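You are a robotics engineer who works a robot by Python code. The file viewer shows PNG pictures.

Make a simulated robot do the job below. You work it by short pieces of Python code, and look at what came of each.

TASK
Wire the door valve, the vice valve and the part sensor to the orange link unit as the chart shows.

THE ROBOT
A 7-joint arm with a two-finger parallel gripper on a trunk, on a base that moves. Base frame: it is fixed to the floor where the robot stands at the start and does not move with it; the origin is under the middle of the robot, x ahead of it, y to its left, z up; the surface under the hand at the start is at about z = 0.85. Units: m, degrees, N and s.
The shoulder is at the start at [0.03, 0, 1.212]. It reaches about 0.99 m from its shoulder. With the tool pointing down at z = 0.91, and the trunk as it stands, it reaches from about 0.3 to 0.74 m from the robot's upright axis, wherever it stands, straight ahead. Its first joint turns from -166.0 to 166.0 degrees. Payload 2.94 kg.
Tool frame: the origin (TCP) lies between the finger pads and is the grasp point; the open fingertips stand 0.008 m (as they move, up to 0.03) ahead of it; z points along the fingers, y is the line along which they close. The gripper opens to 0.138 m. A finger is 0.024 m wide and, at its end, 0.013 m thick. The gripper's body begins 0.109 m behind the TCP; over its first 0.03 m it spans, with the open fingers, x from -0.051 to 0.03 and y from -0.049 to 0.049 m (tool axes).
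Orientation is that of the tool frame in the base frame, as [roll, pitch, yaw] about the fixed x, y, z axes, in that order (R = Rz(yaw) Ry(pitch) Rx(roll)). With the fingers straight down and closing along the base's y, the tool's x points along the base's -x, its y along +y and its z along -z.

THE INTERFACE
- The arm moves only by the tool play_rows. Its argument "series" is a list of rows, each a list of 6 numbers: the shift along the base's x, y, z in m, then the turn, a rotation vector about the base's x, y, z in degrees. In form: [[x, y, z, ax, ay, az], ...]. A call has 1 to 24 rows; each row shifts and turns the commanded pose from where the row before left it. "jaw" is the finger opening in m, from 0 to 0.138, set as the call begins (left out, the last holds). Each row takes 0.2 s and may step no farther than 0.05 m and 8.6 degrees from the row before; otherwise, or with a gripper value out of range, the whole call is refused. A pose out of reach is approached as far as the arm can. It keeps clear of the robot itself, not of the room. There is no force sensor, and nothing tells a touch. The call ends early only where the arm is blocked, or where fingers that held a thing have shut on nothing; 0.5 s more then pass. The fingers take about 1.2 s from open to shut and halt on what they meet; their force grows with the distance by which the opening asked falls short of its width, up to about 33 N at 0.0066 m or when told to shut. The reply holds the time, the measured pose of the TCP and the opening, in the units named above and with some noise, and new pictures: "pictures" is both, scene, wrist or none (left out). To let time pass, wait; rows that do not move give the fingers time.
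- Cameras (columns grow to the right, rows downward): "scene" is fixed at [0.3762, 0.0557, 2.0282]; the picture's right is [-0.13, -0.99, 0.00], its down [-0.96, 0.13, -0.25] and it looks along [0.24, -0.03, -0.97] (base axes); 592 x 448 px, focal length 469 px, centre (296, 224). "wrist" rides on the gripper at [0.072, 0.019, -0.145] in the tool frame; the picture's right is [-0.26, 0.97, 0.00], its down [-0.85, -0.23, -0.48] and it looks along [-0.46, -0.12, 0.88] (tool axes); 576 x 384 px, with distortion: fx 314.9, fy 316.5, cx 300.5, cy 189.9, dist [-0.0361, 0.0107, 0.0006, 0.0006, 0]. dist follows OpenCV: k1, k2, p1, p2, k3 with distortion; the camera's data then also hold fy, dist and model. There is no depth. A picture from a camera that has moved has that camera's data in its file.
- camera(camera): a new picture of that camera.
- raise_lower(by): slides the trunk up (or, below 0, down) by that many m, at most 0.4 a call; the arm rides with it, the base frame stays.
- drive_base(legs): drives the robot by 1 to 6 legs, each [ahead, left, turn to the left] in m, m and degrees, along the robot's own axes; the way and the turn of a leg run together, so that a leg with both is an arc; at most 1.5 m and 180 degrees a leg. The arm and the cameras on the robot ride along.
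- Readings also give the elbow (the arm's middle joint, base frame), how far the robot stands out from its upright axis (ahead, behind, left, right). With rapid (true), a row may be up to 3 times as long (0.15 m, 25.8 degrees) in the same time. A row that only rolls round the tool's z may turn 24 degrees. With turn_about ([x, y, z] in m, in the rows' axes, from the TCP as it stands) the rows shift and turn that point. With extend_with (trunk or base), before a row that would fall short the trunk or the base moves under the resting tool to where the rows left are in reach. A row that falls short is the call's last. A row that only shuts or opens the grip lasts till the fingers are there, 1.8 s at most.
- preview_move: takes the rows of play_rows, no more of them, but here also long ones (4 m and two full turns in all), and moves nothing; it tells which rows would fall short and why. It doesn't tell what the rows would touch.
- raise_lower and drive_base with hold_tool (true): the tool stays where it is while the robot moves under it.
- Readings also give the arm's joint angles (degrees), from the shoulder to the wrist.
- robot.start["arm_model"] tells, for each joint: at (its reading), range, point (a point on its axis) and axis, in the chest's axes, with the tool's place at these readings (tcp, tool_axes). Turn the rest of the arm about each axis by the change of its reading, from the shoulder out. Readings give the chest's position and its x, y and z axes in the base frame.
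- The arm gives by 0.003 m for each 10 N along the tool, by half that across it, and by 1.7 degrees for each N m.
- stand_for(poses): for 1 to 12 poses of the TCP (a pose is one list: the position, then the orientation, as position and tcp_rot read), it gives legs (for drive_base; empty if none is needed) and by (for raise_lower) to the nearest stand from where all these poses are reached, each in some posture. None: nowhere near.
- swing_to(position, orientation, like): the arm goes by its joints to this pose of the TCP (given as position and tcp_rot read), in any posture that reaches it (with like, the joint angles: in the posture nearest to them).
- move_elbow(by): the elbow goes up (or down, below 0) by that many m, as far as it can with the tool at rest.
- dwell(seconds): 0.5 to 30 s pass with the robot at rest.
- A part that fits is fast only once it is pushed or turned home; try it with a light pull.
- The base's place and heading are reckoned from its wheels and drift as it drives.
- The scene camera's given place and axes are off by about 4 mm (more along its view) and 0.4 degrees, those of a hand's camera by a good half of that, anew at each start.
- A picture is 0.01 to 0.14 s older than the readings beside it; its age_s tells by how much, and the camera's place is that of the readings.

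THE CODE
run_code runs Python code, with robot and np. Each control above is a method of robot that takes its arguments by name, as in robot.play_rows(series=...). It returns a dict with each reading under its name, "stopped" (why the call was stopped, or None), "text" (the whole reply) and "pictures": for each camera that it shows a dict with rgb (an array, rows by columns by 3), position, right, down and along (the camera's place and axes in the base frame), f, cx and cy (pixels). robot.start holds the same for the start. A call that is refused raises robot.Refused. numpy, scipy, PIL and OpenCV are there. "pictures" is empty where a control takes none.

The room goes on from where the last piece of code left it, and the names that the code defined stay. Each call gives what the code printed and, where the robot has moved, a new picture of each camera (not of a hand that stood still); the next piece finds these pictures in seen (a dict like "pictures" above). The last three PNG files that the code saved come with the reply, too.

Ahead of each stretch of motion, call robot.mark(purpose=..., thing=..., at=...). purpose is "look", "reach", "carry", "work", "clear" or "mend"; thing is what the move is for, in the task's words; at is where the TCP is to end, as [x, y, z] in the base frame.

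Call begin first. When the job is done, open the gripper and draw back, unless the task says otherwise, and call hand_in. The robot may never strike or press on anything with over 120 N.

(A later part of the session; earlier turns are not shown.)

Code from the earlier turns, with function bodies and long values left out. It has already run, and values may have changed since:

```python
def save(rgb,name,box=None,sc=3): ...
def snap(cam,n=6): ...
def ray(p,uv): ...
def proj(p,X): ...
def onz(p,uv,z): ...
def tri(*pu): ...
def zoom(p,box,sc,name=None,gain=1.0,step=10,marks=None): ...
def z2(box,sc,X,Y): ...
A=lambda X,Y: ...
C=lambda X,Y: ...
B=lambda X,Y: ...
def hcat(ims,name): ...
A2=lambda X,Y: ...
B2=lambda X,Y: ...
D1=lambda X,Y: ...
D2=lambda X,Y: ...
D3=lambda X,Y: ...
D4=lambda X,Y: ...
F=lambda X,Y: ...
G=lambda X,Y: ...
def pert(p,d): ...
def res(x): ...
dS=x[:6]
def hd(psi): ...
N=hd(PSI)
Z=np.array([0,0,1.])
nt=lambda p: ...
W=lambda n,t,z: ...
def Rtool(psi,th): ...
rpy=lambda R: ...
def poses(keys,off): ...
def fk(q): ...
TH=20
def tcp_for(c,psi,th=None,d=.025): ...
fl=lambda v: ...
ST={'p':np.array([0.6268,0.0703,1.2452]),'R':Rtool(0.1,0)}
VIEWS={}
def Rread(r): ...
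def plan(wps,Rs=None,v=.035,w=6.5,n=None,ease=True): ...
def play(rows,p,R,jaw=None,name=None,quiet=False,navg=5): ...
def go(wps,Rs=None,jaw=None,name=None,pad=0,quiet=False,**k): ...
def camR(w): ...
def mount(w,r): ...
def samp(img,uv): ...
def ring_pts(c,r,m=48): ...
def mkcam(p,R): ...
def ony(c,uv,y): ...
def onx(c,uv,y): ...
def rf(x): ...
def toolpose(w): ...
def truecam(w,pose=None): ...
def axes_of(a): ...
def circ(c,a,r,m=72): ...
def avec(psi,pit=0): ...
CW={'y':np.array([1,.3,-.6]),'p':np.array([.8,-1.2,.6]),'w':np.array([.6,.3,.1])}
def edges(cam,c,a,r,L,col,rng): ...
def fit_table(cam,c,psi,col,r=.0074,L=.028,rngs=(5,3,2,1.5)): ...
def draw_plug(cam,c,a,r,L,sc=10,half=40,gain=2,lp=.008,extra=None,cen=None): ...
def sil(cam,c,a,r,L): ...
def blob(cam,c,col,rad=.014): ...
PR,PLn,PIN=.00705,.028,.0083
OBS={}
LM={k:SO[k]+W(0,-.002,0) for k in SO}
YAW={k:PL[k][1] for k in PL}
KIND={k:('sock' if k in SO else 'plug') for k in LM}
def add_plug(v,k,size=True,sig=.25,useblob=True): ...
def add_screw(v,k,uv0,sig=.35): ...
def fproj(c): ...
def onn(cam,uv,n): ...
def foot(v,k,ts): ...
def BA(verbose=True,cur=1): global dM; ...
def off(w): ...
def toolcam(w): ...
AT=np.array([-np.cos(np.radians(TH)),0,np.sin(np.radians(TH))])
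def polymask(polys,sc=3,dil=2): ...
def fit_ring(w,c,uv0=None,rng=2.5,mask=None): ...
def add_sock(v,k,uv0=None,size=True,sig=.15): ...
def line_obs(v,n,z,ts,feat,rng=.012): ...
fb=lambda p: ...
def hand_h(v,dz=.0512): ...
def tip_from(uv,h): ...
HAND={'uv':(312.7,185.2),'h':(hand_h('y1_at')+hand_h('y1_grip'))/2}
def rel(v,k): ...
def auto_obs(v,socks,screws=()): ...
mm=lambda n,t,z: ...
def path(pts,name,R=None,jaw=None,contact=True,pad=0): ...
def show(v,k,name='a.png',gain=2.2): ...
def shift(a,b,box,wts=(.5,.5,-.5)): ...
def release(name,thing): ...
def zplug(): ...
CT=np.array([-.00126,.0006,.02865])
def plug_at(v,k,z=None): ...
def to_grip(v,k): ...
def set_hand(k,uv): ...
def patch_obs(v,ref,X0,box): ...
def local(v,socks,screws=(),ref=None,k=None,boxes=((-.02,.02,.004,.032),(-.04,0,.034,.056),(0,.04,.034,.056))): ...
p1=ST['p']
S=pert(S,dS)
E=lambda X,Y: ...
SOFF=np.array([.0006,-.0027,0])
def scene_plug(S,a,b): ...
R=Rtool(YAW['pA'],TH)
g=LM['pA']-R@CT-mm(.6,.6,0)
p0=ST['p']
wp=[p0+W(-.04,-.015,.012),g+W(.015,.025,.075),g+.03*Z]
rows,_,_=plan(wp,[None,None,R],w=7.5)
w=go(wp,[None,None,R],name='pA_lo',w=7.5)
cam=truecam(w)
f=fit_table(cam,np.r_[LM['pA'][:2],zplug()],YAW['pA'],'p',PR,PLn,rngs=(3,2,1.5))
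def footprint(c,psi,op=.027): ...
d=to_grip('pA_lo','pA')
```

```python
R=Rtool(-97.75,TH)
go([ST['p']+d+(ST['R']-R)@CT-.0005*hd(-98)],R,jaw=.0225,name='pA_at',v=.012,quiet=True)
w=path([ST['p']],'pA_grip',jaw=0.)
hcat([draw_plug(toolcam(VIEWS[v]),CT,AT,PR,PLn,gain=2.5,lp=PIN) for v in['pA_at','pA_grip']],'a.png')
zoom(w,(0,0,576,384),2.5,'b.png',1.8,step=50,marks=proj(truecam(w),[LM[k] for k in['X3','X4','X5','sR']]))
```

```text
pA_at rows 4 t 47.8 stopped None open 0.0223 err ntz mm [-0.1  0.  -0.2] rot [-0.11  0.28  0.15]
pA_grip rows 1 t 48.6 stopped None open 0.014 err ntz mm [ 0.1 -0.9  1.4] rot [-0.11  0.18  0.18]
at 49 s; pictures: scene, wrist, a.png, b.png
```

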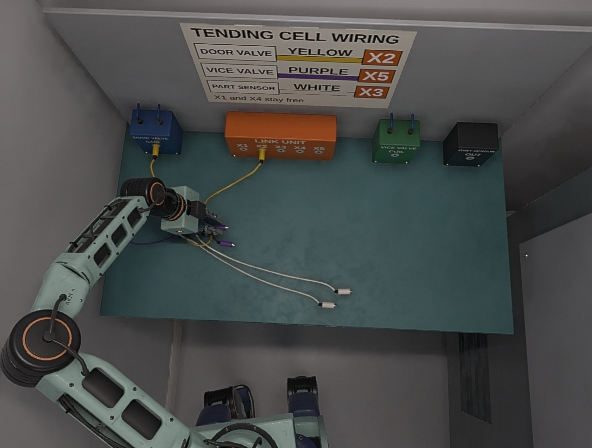

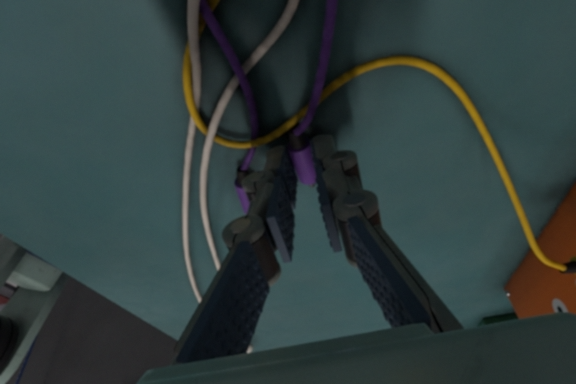

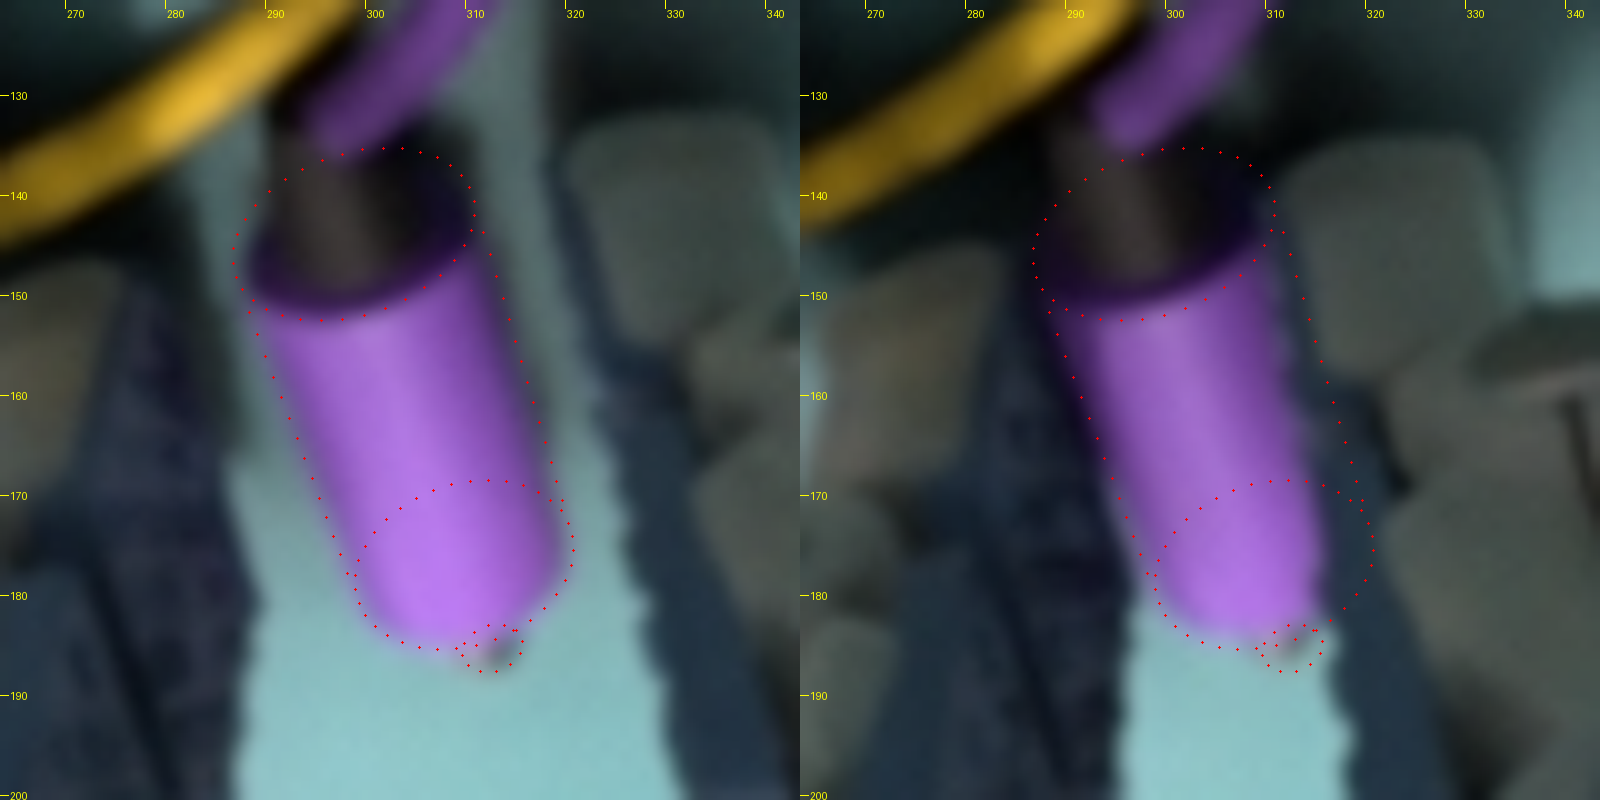

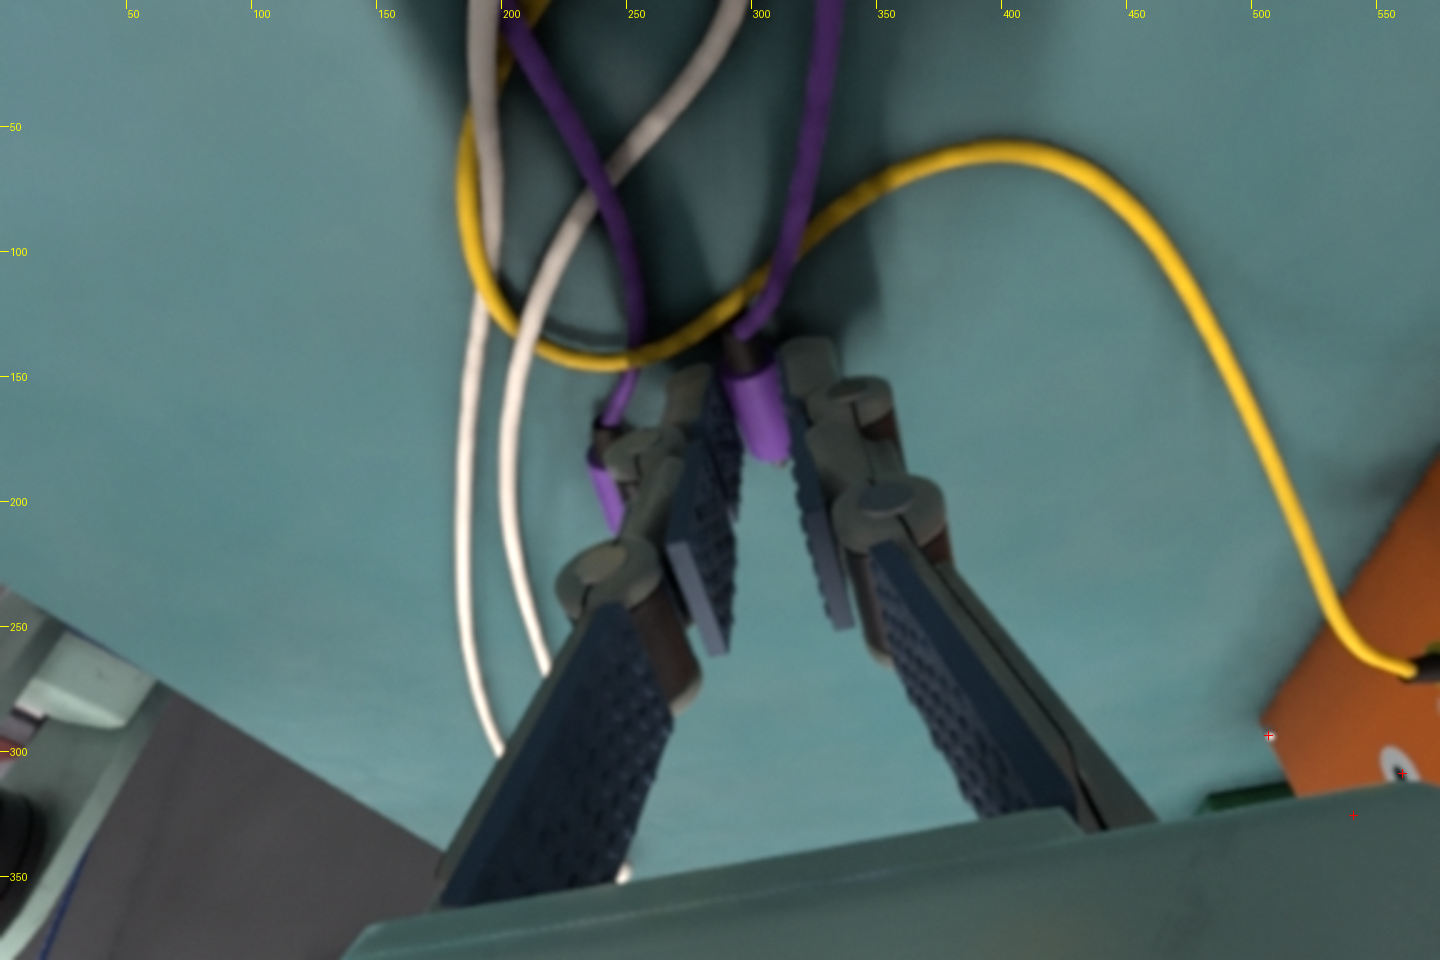

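```python
add_plug('pA_at','pA',size=False,sig=.4,useblob=False)
for v in['pA_at','pA_grip']:
    auto_obs(v,['X4'],['sR']);OBS[v,'X4']=(OBS[v,'X4'][0],.4,None,None)
BA(['pA','X5']);tip=set_hand('pA',(312.6,184.5))
RI=Rtool(-10.3,TH)
robot.mark(purpose='carry',thing='purple cable plug to link unit X5',at=fl(LM['X5']+PIN*N-RI@tip))
tg=LM['X5']+mm(-35,5,4)-RI@tip-mm(.5,.4,.3);p0=ST['p']
w=go([p0+W(.004,-.02,.028),tg+W(-.045,.04,0),tg],[None,None,RI],name='X5_far',v=.03,w=7.5)
S=pert(snap('scene',4),dS)
zoom(S,(90,110,400,330),5,'a.png',1.8,step=50)
zoom(w,(0,0,576,384),2.5,'b.png',1.8,step=50,marks=proj(truecam(w),[LM[k] for k in['X1','X3','X4','X5','sR','vice','sv1']]))
```

```text
pA_at pA [0.6779 0.2123 0.857 ] [-97.9798   0.0066   0.028    0.0864]
  pA_at X4 [560.62 310.96] 1.011 0.1 (30, 16, np.float64(0.958)) pred [563.73 311.54]
  pA_grip X4 [560.   310.08] 1.0368 0.108 (31, 23, np.float64(1.035)) pred [560.67 309.  ]
BA cost 136.1 dof 358 mount [-0.8  -1.24  1.89] [ 0.03 -0.1   0.01] tip 0.0297 sizes [10.21  7.05  7.05  7.05]
 zsock,zplug,zscrew [0.9096 0.8573 0.8619] sd [0.0004 0.0008 0.0005] yaw -10.22 n 0.826 cmd off [ 0.36  0.32 -0.09] [-0.09  0.11 -0.  ]
  outlier ('v1', 'sL') [-0.17  0.93] 
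   X5 [0.8259 0.087  0.9096] [0.0003 0.0003 0.0004]
   pA [0.6295 0.3315 0.8573] [0.0003 0.0007 0.0008]
h [-0.0265 -0.0277] centre [-0.0009  0.0006  0.0292] pitch at grip 0.01
X5_far rows 19 t 52.9 stopped None open 0.014 err ntz mm [ 0.8  0.8 -0.6] rot [-0. -0. -0.]
  q [19.0, 47.9, -6.2, 89.5, 21.1, 24.5, -29.8] elbow [0.4126 0.1689 1.4285] chest [0.1319, 0.1877, 1.2125]
at 53 s; pictures: scene, wrist, a.png, b.png
```

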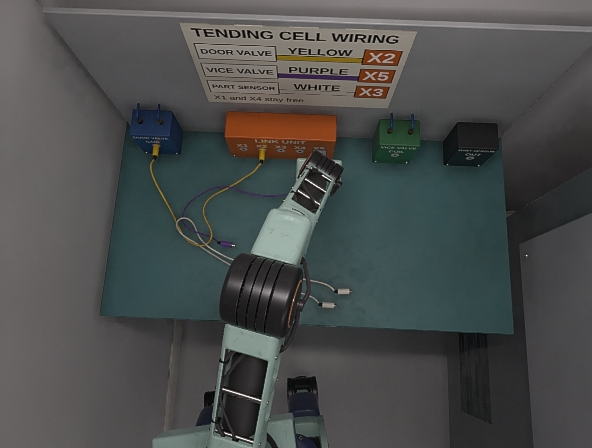

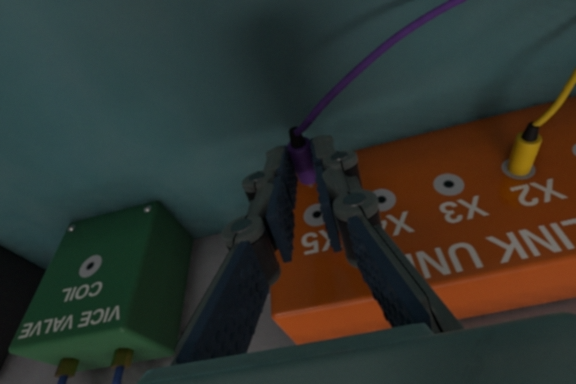

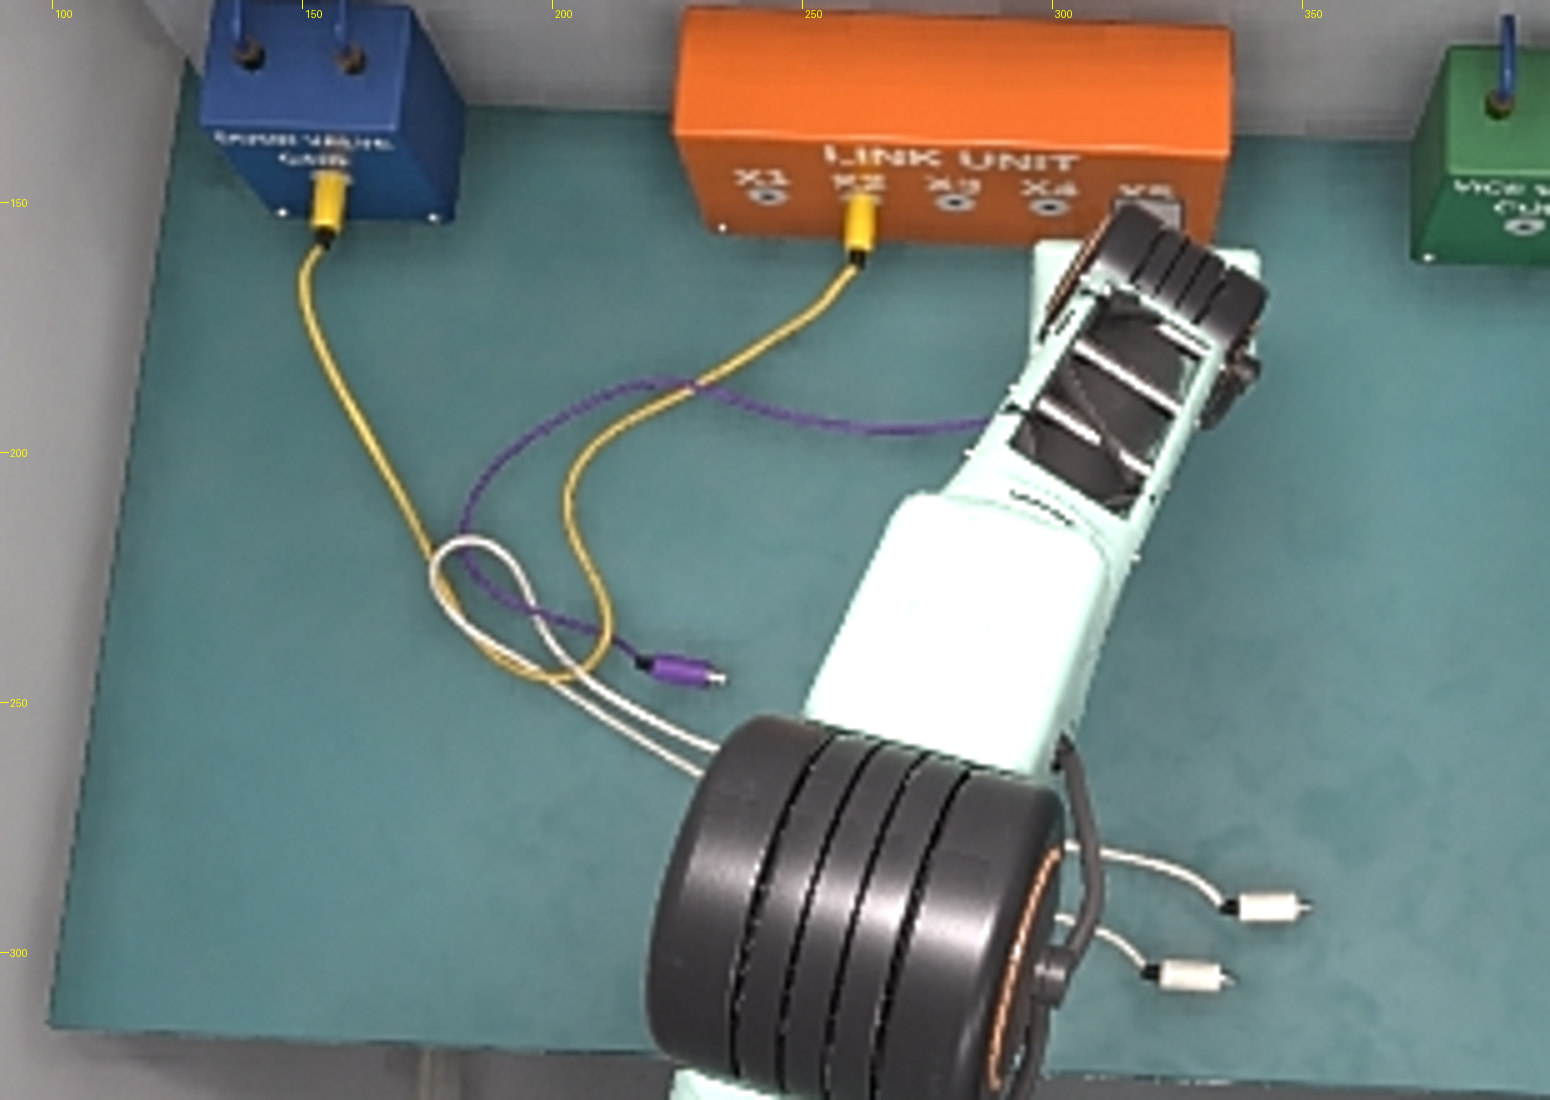

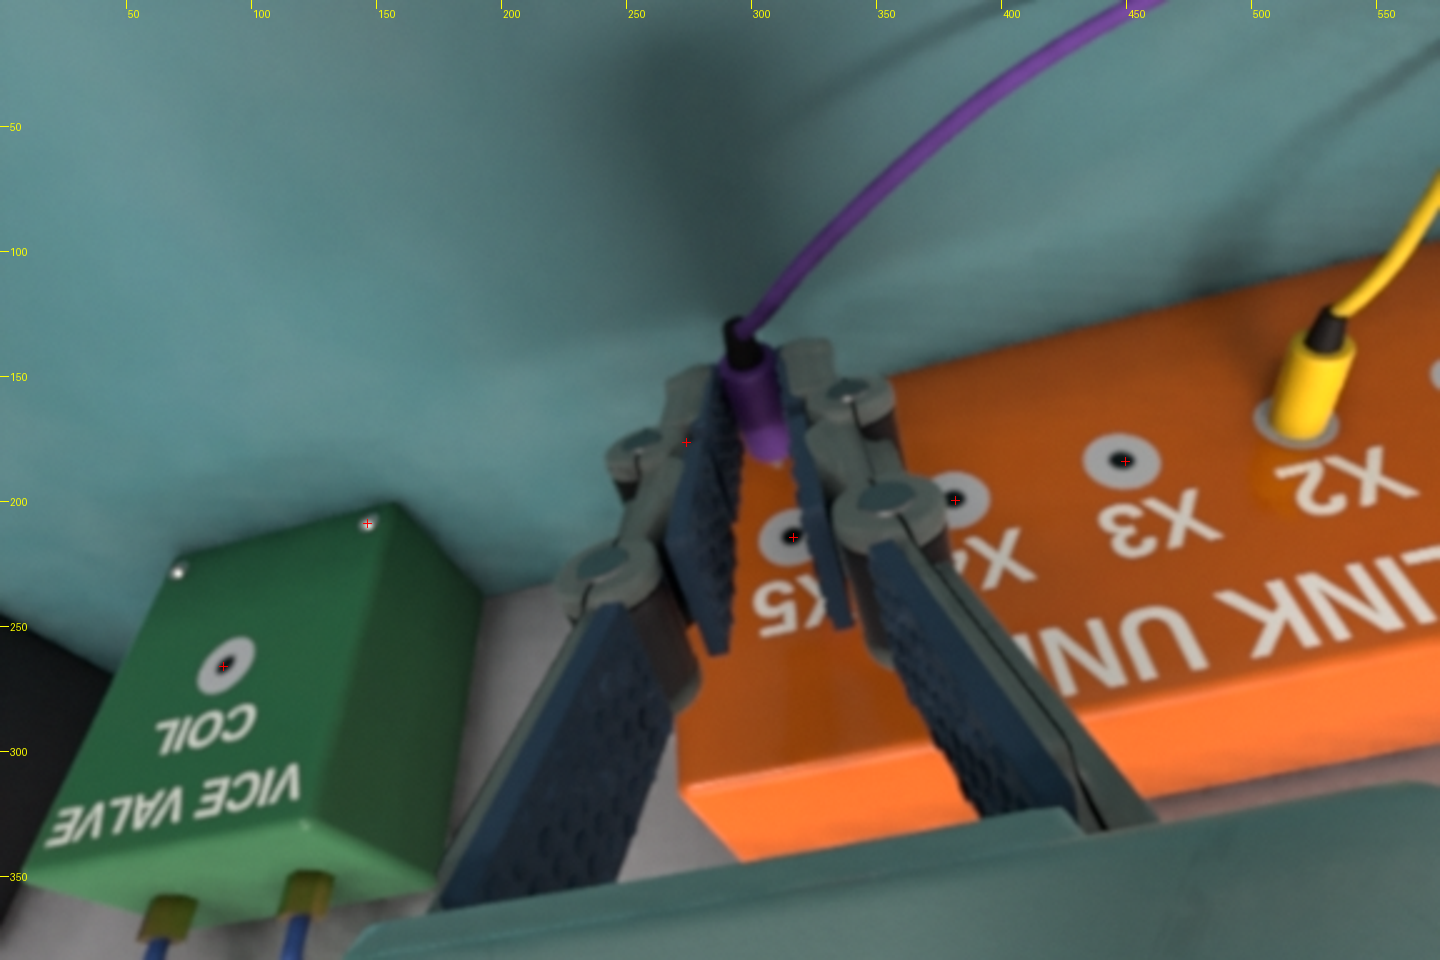

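```python
auto_obs('X5_far',['X3','X4','X5','vice'],['sv1']);add_screw('X5_far','sv2',(178/2.5-.5,571/2.5-.5),sig=.5);add_screw('v0','sv2',B2(1060,164))
BA(['X5','vice']);tip=set_hand('pA',(312.6,184.5));HAND['h']-=.0002;e,d=rel('X5_far','X5')
w=go([ST['p']-e+mm(-4.3,.2,1.3)],name='X5_pre',v=.015,quiet=True)
local('X5_pre',['X3','X4','vice'],['sv1']);e,d=rel('X5_pre','X5')
hcat([show('X5_pre','X5',None,3),zoom(w,(292,168,324,200),25,None,3,step=5)],'a.png')
```

```text
X5_far X3 [448.15 183.77] 0.9893 0.098 (64, 64, np.float64(0.953)) pred [449.65 184.19]
  X5_far X4 [380.9 199.2] 0.9919 0.104 (37, 32, np.float64(0.929)) pred [381.72 199.68]
  X5_far X5 [316.34 214.06] 0.9999 0.095 (35, 45, np.float64(0.876)) pred [316.74 214.48]
  X5_far vice [ 89.9  265.51] 1.0009 0.103 (64, 64, np.float64(0.924)) pred [ 88.96 266.09]
BA cost 142.5 dof 385 mount [-0.78 -1.26  1.88] [ 0.03 -0.11 -0.  ] tip 0.0297 sizes [10.21  7.05  7.05  7.05]
 zsock,zplug,zscrew [0.9097 0.8574 0.8621] sd [0.0004 0.0008 0.0005] yaw -10.2 n 0.8261 cmd off [ 0.39  0.33 -0.13] [-0.09  0.11 -0.  ]
  outlier ('v1', 'sL') [-0.18  0.93] 
   X5 [0.826  0.0871 0.9097] [0.0003 0.0003 0.0004]
   vice [ 0.8263 -0.1066  0.9097] [0.0004 0.0005 0.0004]
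h [-0.0264 -0.0277] centre [-0.0009  0.0006  0.0291] pitch at grip 0.01
X5_far tip-socket ntz mm [-34.9    4.62   2.67] yaw -10.35 pitch -0.06 ray [ 0.7312 -0.0842 -0.6769]
X5_pre rows 4 t 54.1 stopped None open 0.014 err ntz mm [-0.3 -0.9 -0.1] rot [-0.09  0.   -0.13]
  cost 5.0 off mm [-0.07  0.31 -0.18] deg [-0.1   0.03  0.01] []
X5_pre tip-socket ntz mm [-4.87  0.34  1.9 ] yaw -10.29 pitch -0.03 ray [ 0.7317 -0.0839 -0.6764]
at 54 s; pictures: scene, wrist, a.png
```

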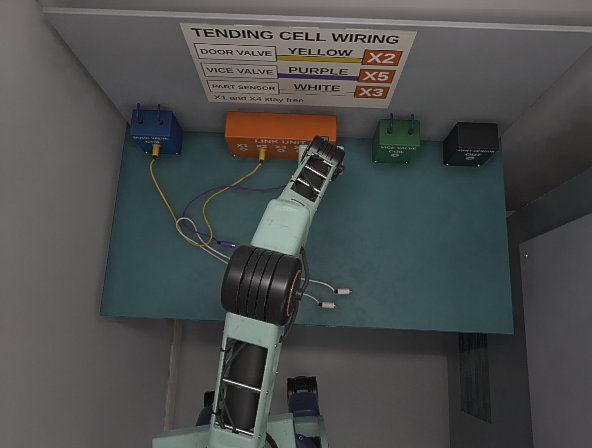

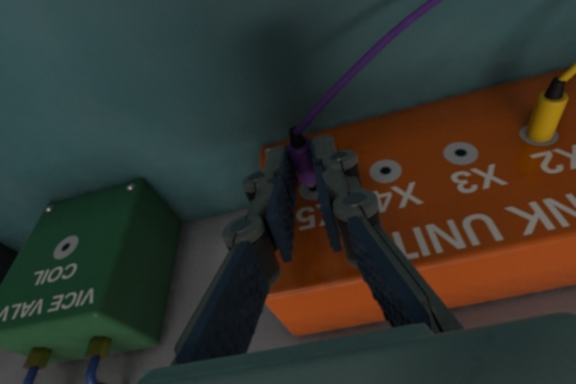

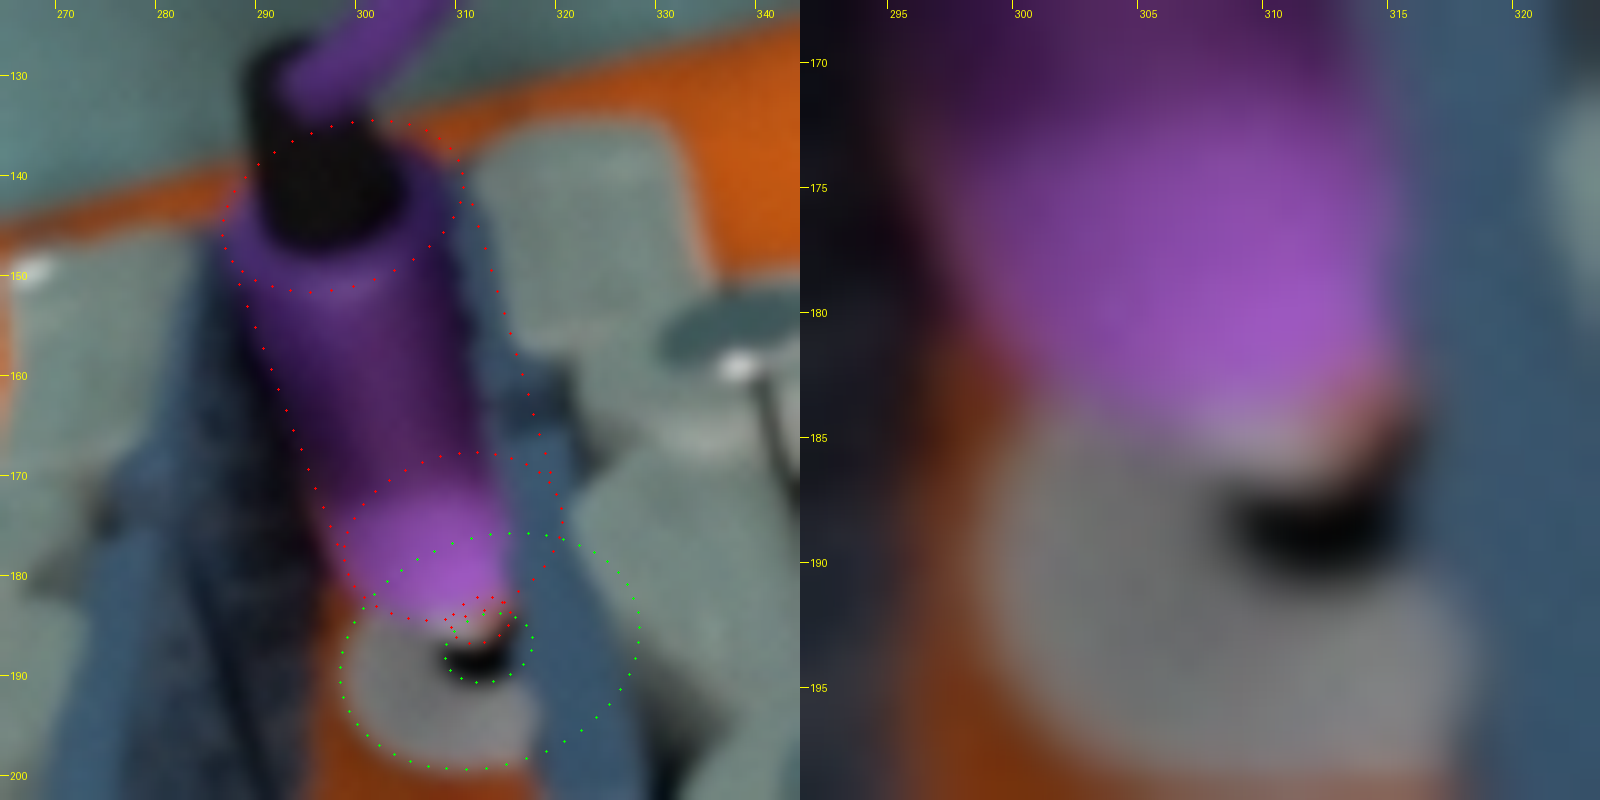

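```python
def feed(k,e,thing):
    base=ST['p']-e
    robot.mark(purpose='work',thing=thing,at=fl(base+PIN*N))
    return path([base+mm(-3.2,.1,.8),base+mm(-1.5,0,.2),base+mm(0,0,.1),base+mm(2,0,.2),base+mm(4,0,.3),base+mm(6.5,0,.5)],k+'_in1')
w=feed('X5',e,'purple cable plug into X5')
local('X5_in1',['X3','X4','vice'],['sv1']);rel('X5_in1','X5');show('X5_in1','X5',gain=3)
print(shift(VIEWS['X5_pre'],w,(288,139,308,151),(.4,-.2,.6)),shift(VIEWS['X5_pre'],w,(298,179,309,189),CW['p']))
```

```text
X5_in1 rows 6 t 55.5 stopped None open 0.014 err ntz mm [-3.2 -0.5 -0.6] rot [-0.09  0.6   0.07]
  cost 5.0 off mm [-3.68  0.81 -0.68] deg [0.01 0.63 0.04] []
X5_in1 tip-socket ntz mm [ 2.6   0.56 -0.35] yaw -10.26 pitch -0.63 ray [ 0.7246 -0.0823 -0.6842]
[-0.1692 -0.1851] [1.0238 1.09  ]
at 55 s; pictures: scene, wrist, a.png
```

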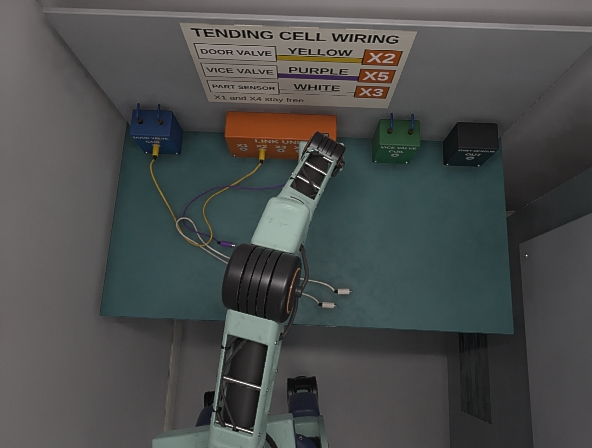

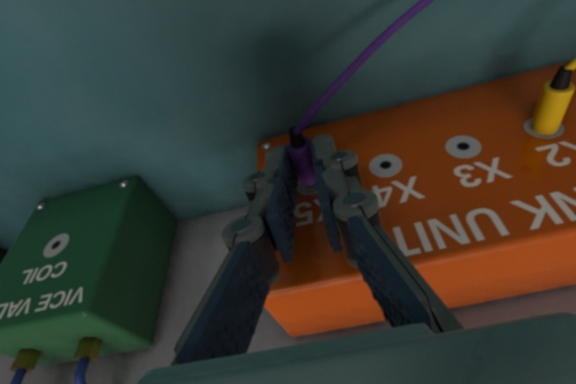

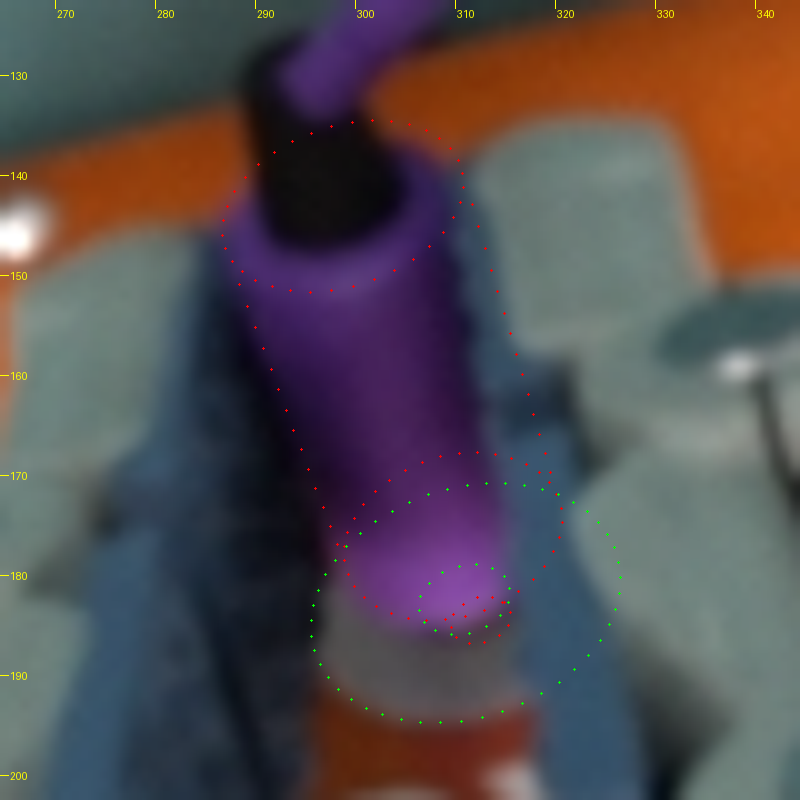

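```python
p1=ST['p']+mm(0,0,.9)
w=path([p1+mm(x,0,0) for x in(1.5,3.5,5.5,7.2,8.6)],'X5_in2')
local('X5_in2',['X3','X4','vice'],['sv1']);rel('X5_in2','X5');show('X5_in2','X5',gain=3.5)
print(shift(VIEWS['X5_pre'],w,(288,139,308,151),(.4,-.2,.6)))
```

```text
X5_in2 rows 5 t 56.6 stopped None open 0.014 err ntz mm [-6.2  0.3 -0.5] rot [-0.   1.3  0.2]
  cost 4.9 off mm [-6.68  0.66 -1.17] deg [0.01 1.26 0.08] []
X5_in2 tip-socket ntz mm [ 7.9   0.43 -0.31] yaw -10.22 pitch -1.26 ray [ 0.717  -0.0818 -0.6922]
[-0.1665 -0.2496]
at 57 s; pictures: scene, wrist, a.png
```

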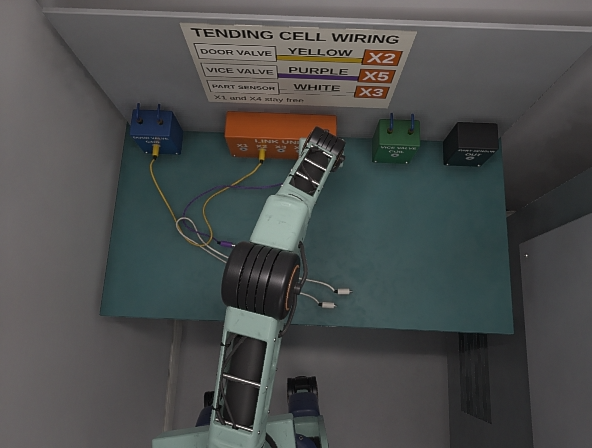

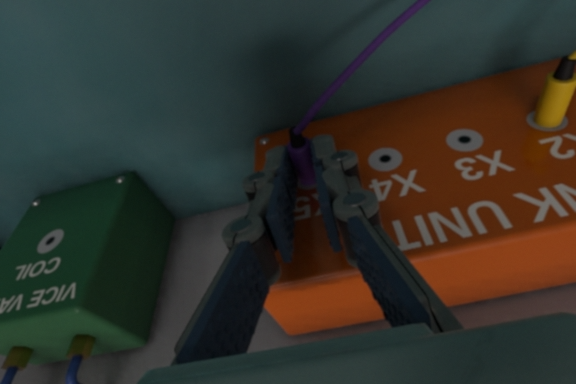

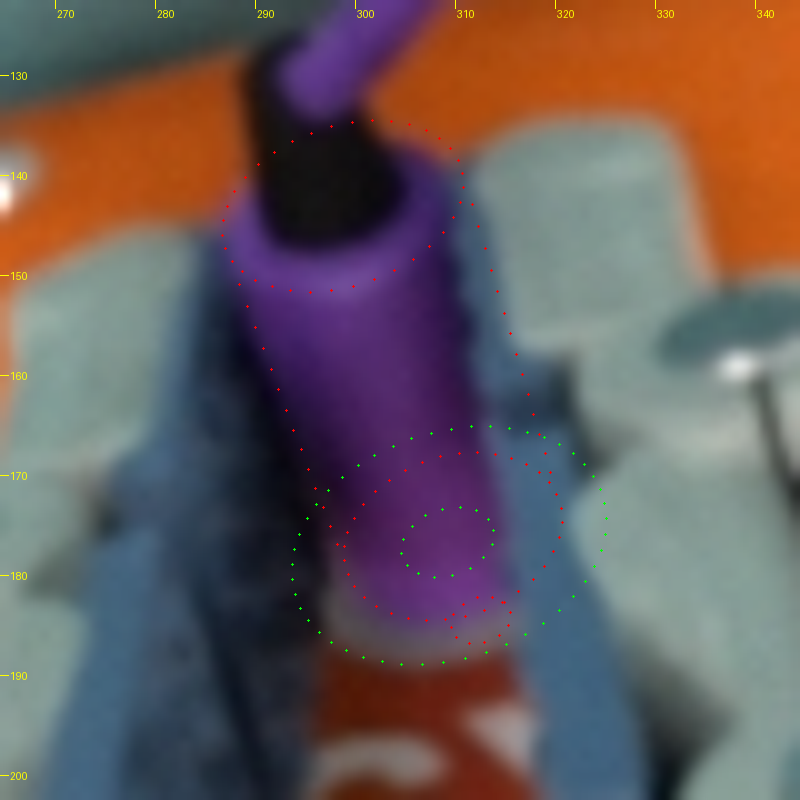

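```python
p1=ST['p']
w=path([p1+mm(-3.5,0,-.3),p1+mm(-7,0,-.7),p1+mm(-8.7,0,-.8)],'X5_pull')
local('X5_pull',['X3','X4','vice'],['sv1']);rel('X5_pull','X5');show('X5_pull','X5',gain=3.5)
print(shift(VIEWS['X5_pre'],w,(288,139,308,151),(.4,-.2,.6)),[VIEWS[v]['obs']['X4'][0] for v in['X5_in2','X5_pull']])
S=pert(snap('scene',8),dS)
zoom(S,(160,190,260,280),12,'b.png',1.8)
```

```text
X5_pull rows 3 t 57.3 stopped None open 0.014 err ntz mm [2.1 0.3 0.3] rot [-0.19  0.3   0.03]
  cost 7.3 off mm [ 1.49  0.69 -0.38] deg [-0.05  0.27  0.02] []
X5_pull tip-socket ntz mm [7.85 0.4  0.26] yaw -10.28 pitch -0.27 ray [ 0.7289 -0.0832 -0.6795]
[-0.0496  0.0128] [array([384.6504, 158.3956]), array([384.5471, 158.0193])]
at 57 s; pictures: scene, wrist, a.png, b.png
```

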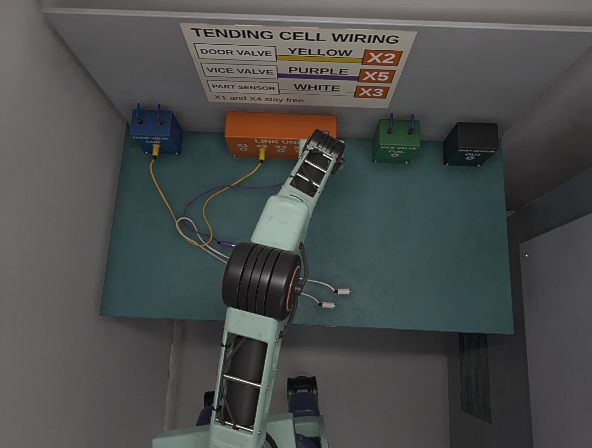

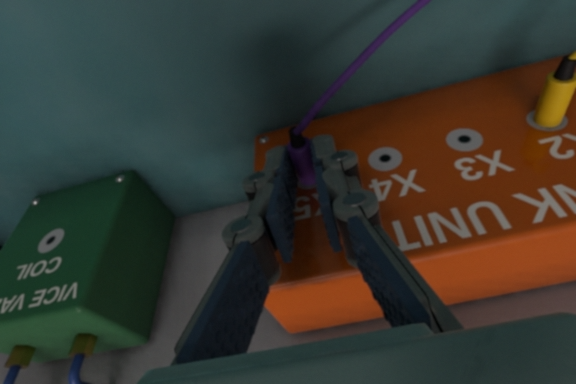

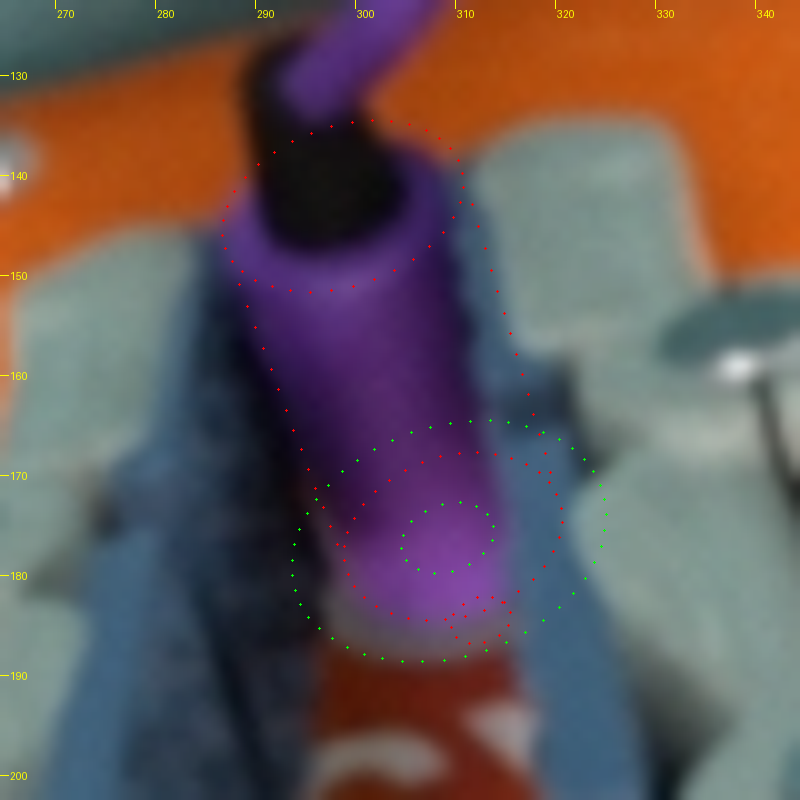

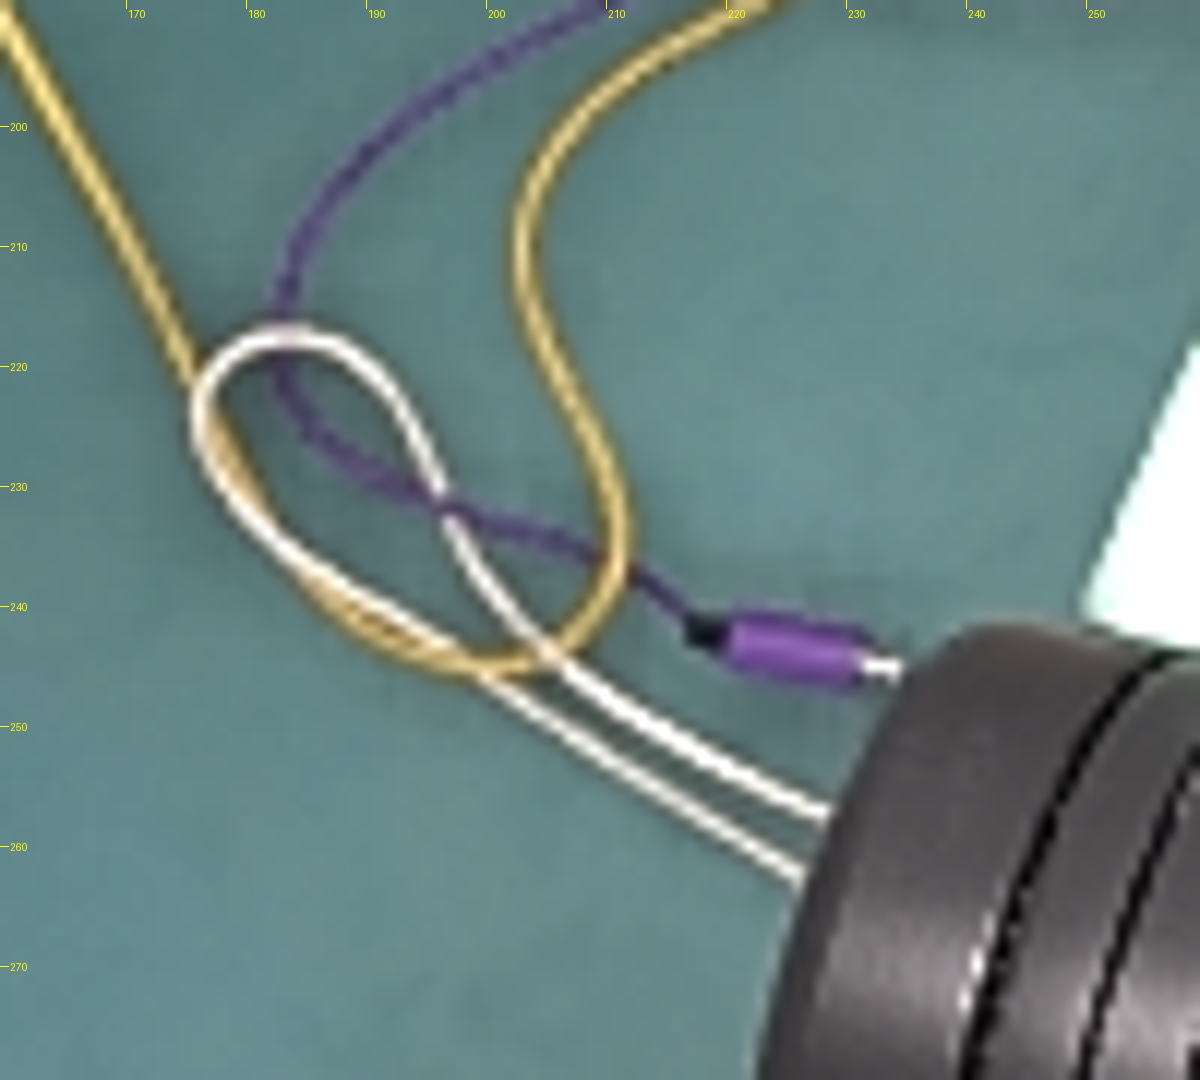

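```python
E=lambda X,Y:z2((160,190),12,X,Y)
LM['pB'],YAW['pB']=scene_plug(S,E(725,638),E(862,660))
w=release('X5_rel','purple cable plug in X5')
zoom(w,(230,90,400,230),6,'a.png',2.2,step=50)
R=Rtool(YAW['pB'],TH);g=LM['pB']-R@CT-mm(-.5,-.9,0);p0=ST['p']
wp=[p0+W(-.04,.02,.012),g+W(.025,-.03,.07),g+.028*Z]
robot.mark(purpose='reach',thing='second purple cable plug',at=fl(g))
w=go(wp,[None,None,R],name='pB_lo',w=7.8)
zoom(w,(0,0,576,384),2.5,'b.png',1.8,step=50,marks=proj(truecam(w),[LM[k] for k in['pB','X3','X4','X5','sR']]))
f=add_plug('pB_lo','pB',size=False,sig=.4,useblob=False)
draw_plug(truecam(w),f[0],avec(f[1]),PR,PLn,sc=8,half=60,gain=2,lp=PIN,extra=footprint(f[0],f[1],.0225)).save('c.png')
```

```text
[0.5868 0.3115 0.8575] -107.05029470795029
X5_rel rows 6 t 59.4 stopped None open 0.0265 err ntz mm [ 0.8 -0.8 -1.4] rot [ 0.   0.2 -0. ]
pB_lo rows 20 t 63.9 stopped None open 0.0265 err ntz mm [ 2.6 -0.9  0. ] rot [-0.18  0.21  0.18]
  q [-49.2, 62.0, -52.5, 98.1, 35.5, 51.6, 93.2] elbow [0.3151 0.4813 1.3665] chest [0.1331, 0.1882, 1.2135]
  pB_lo pB [0.6334 0.1996 0.8575] [-108.0786    0.0066    0.028     0.015 ]
at 64 s; pictures: scene, wrist, a.png, b.png, c.png
```

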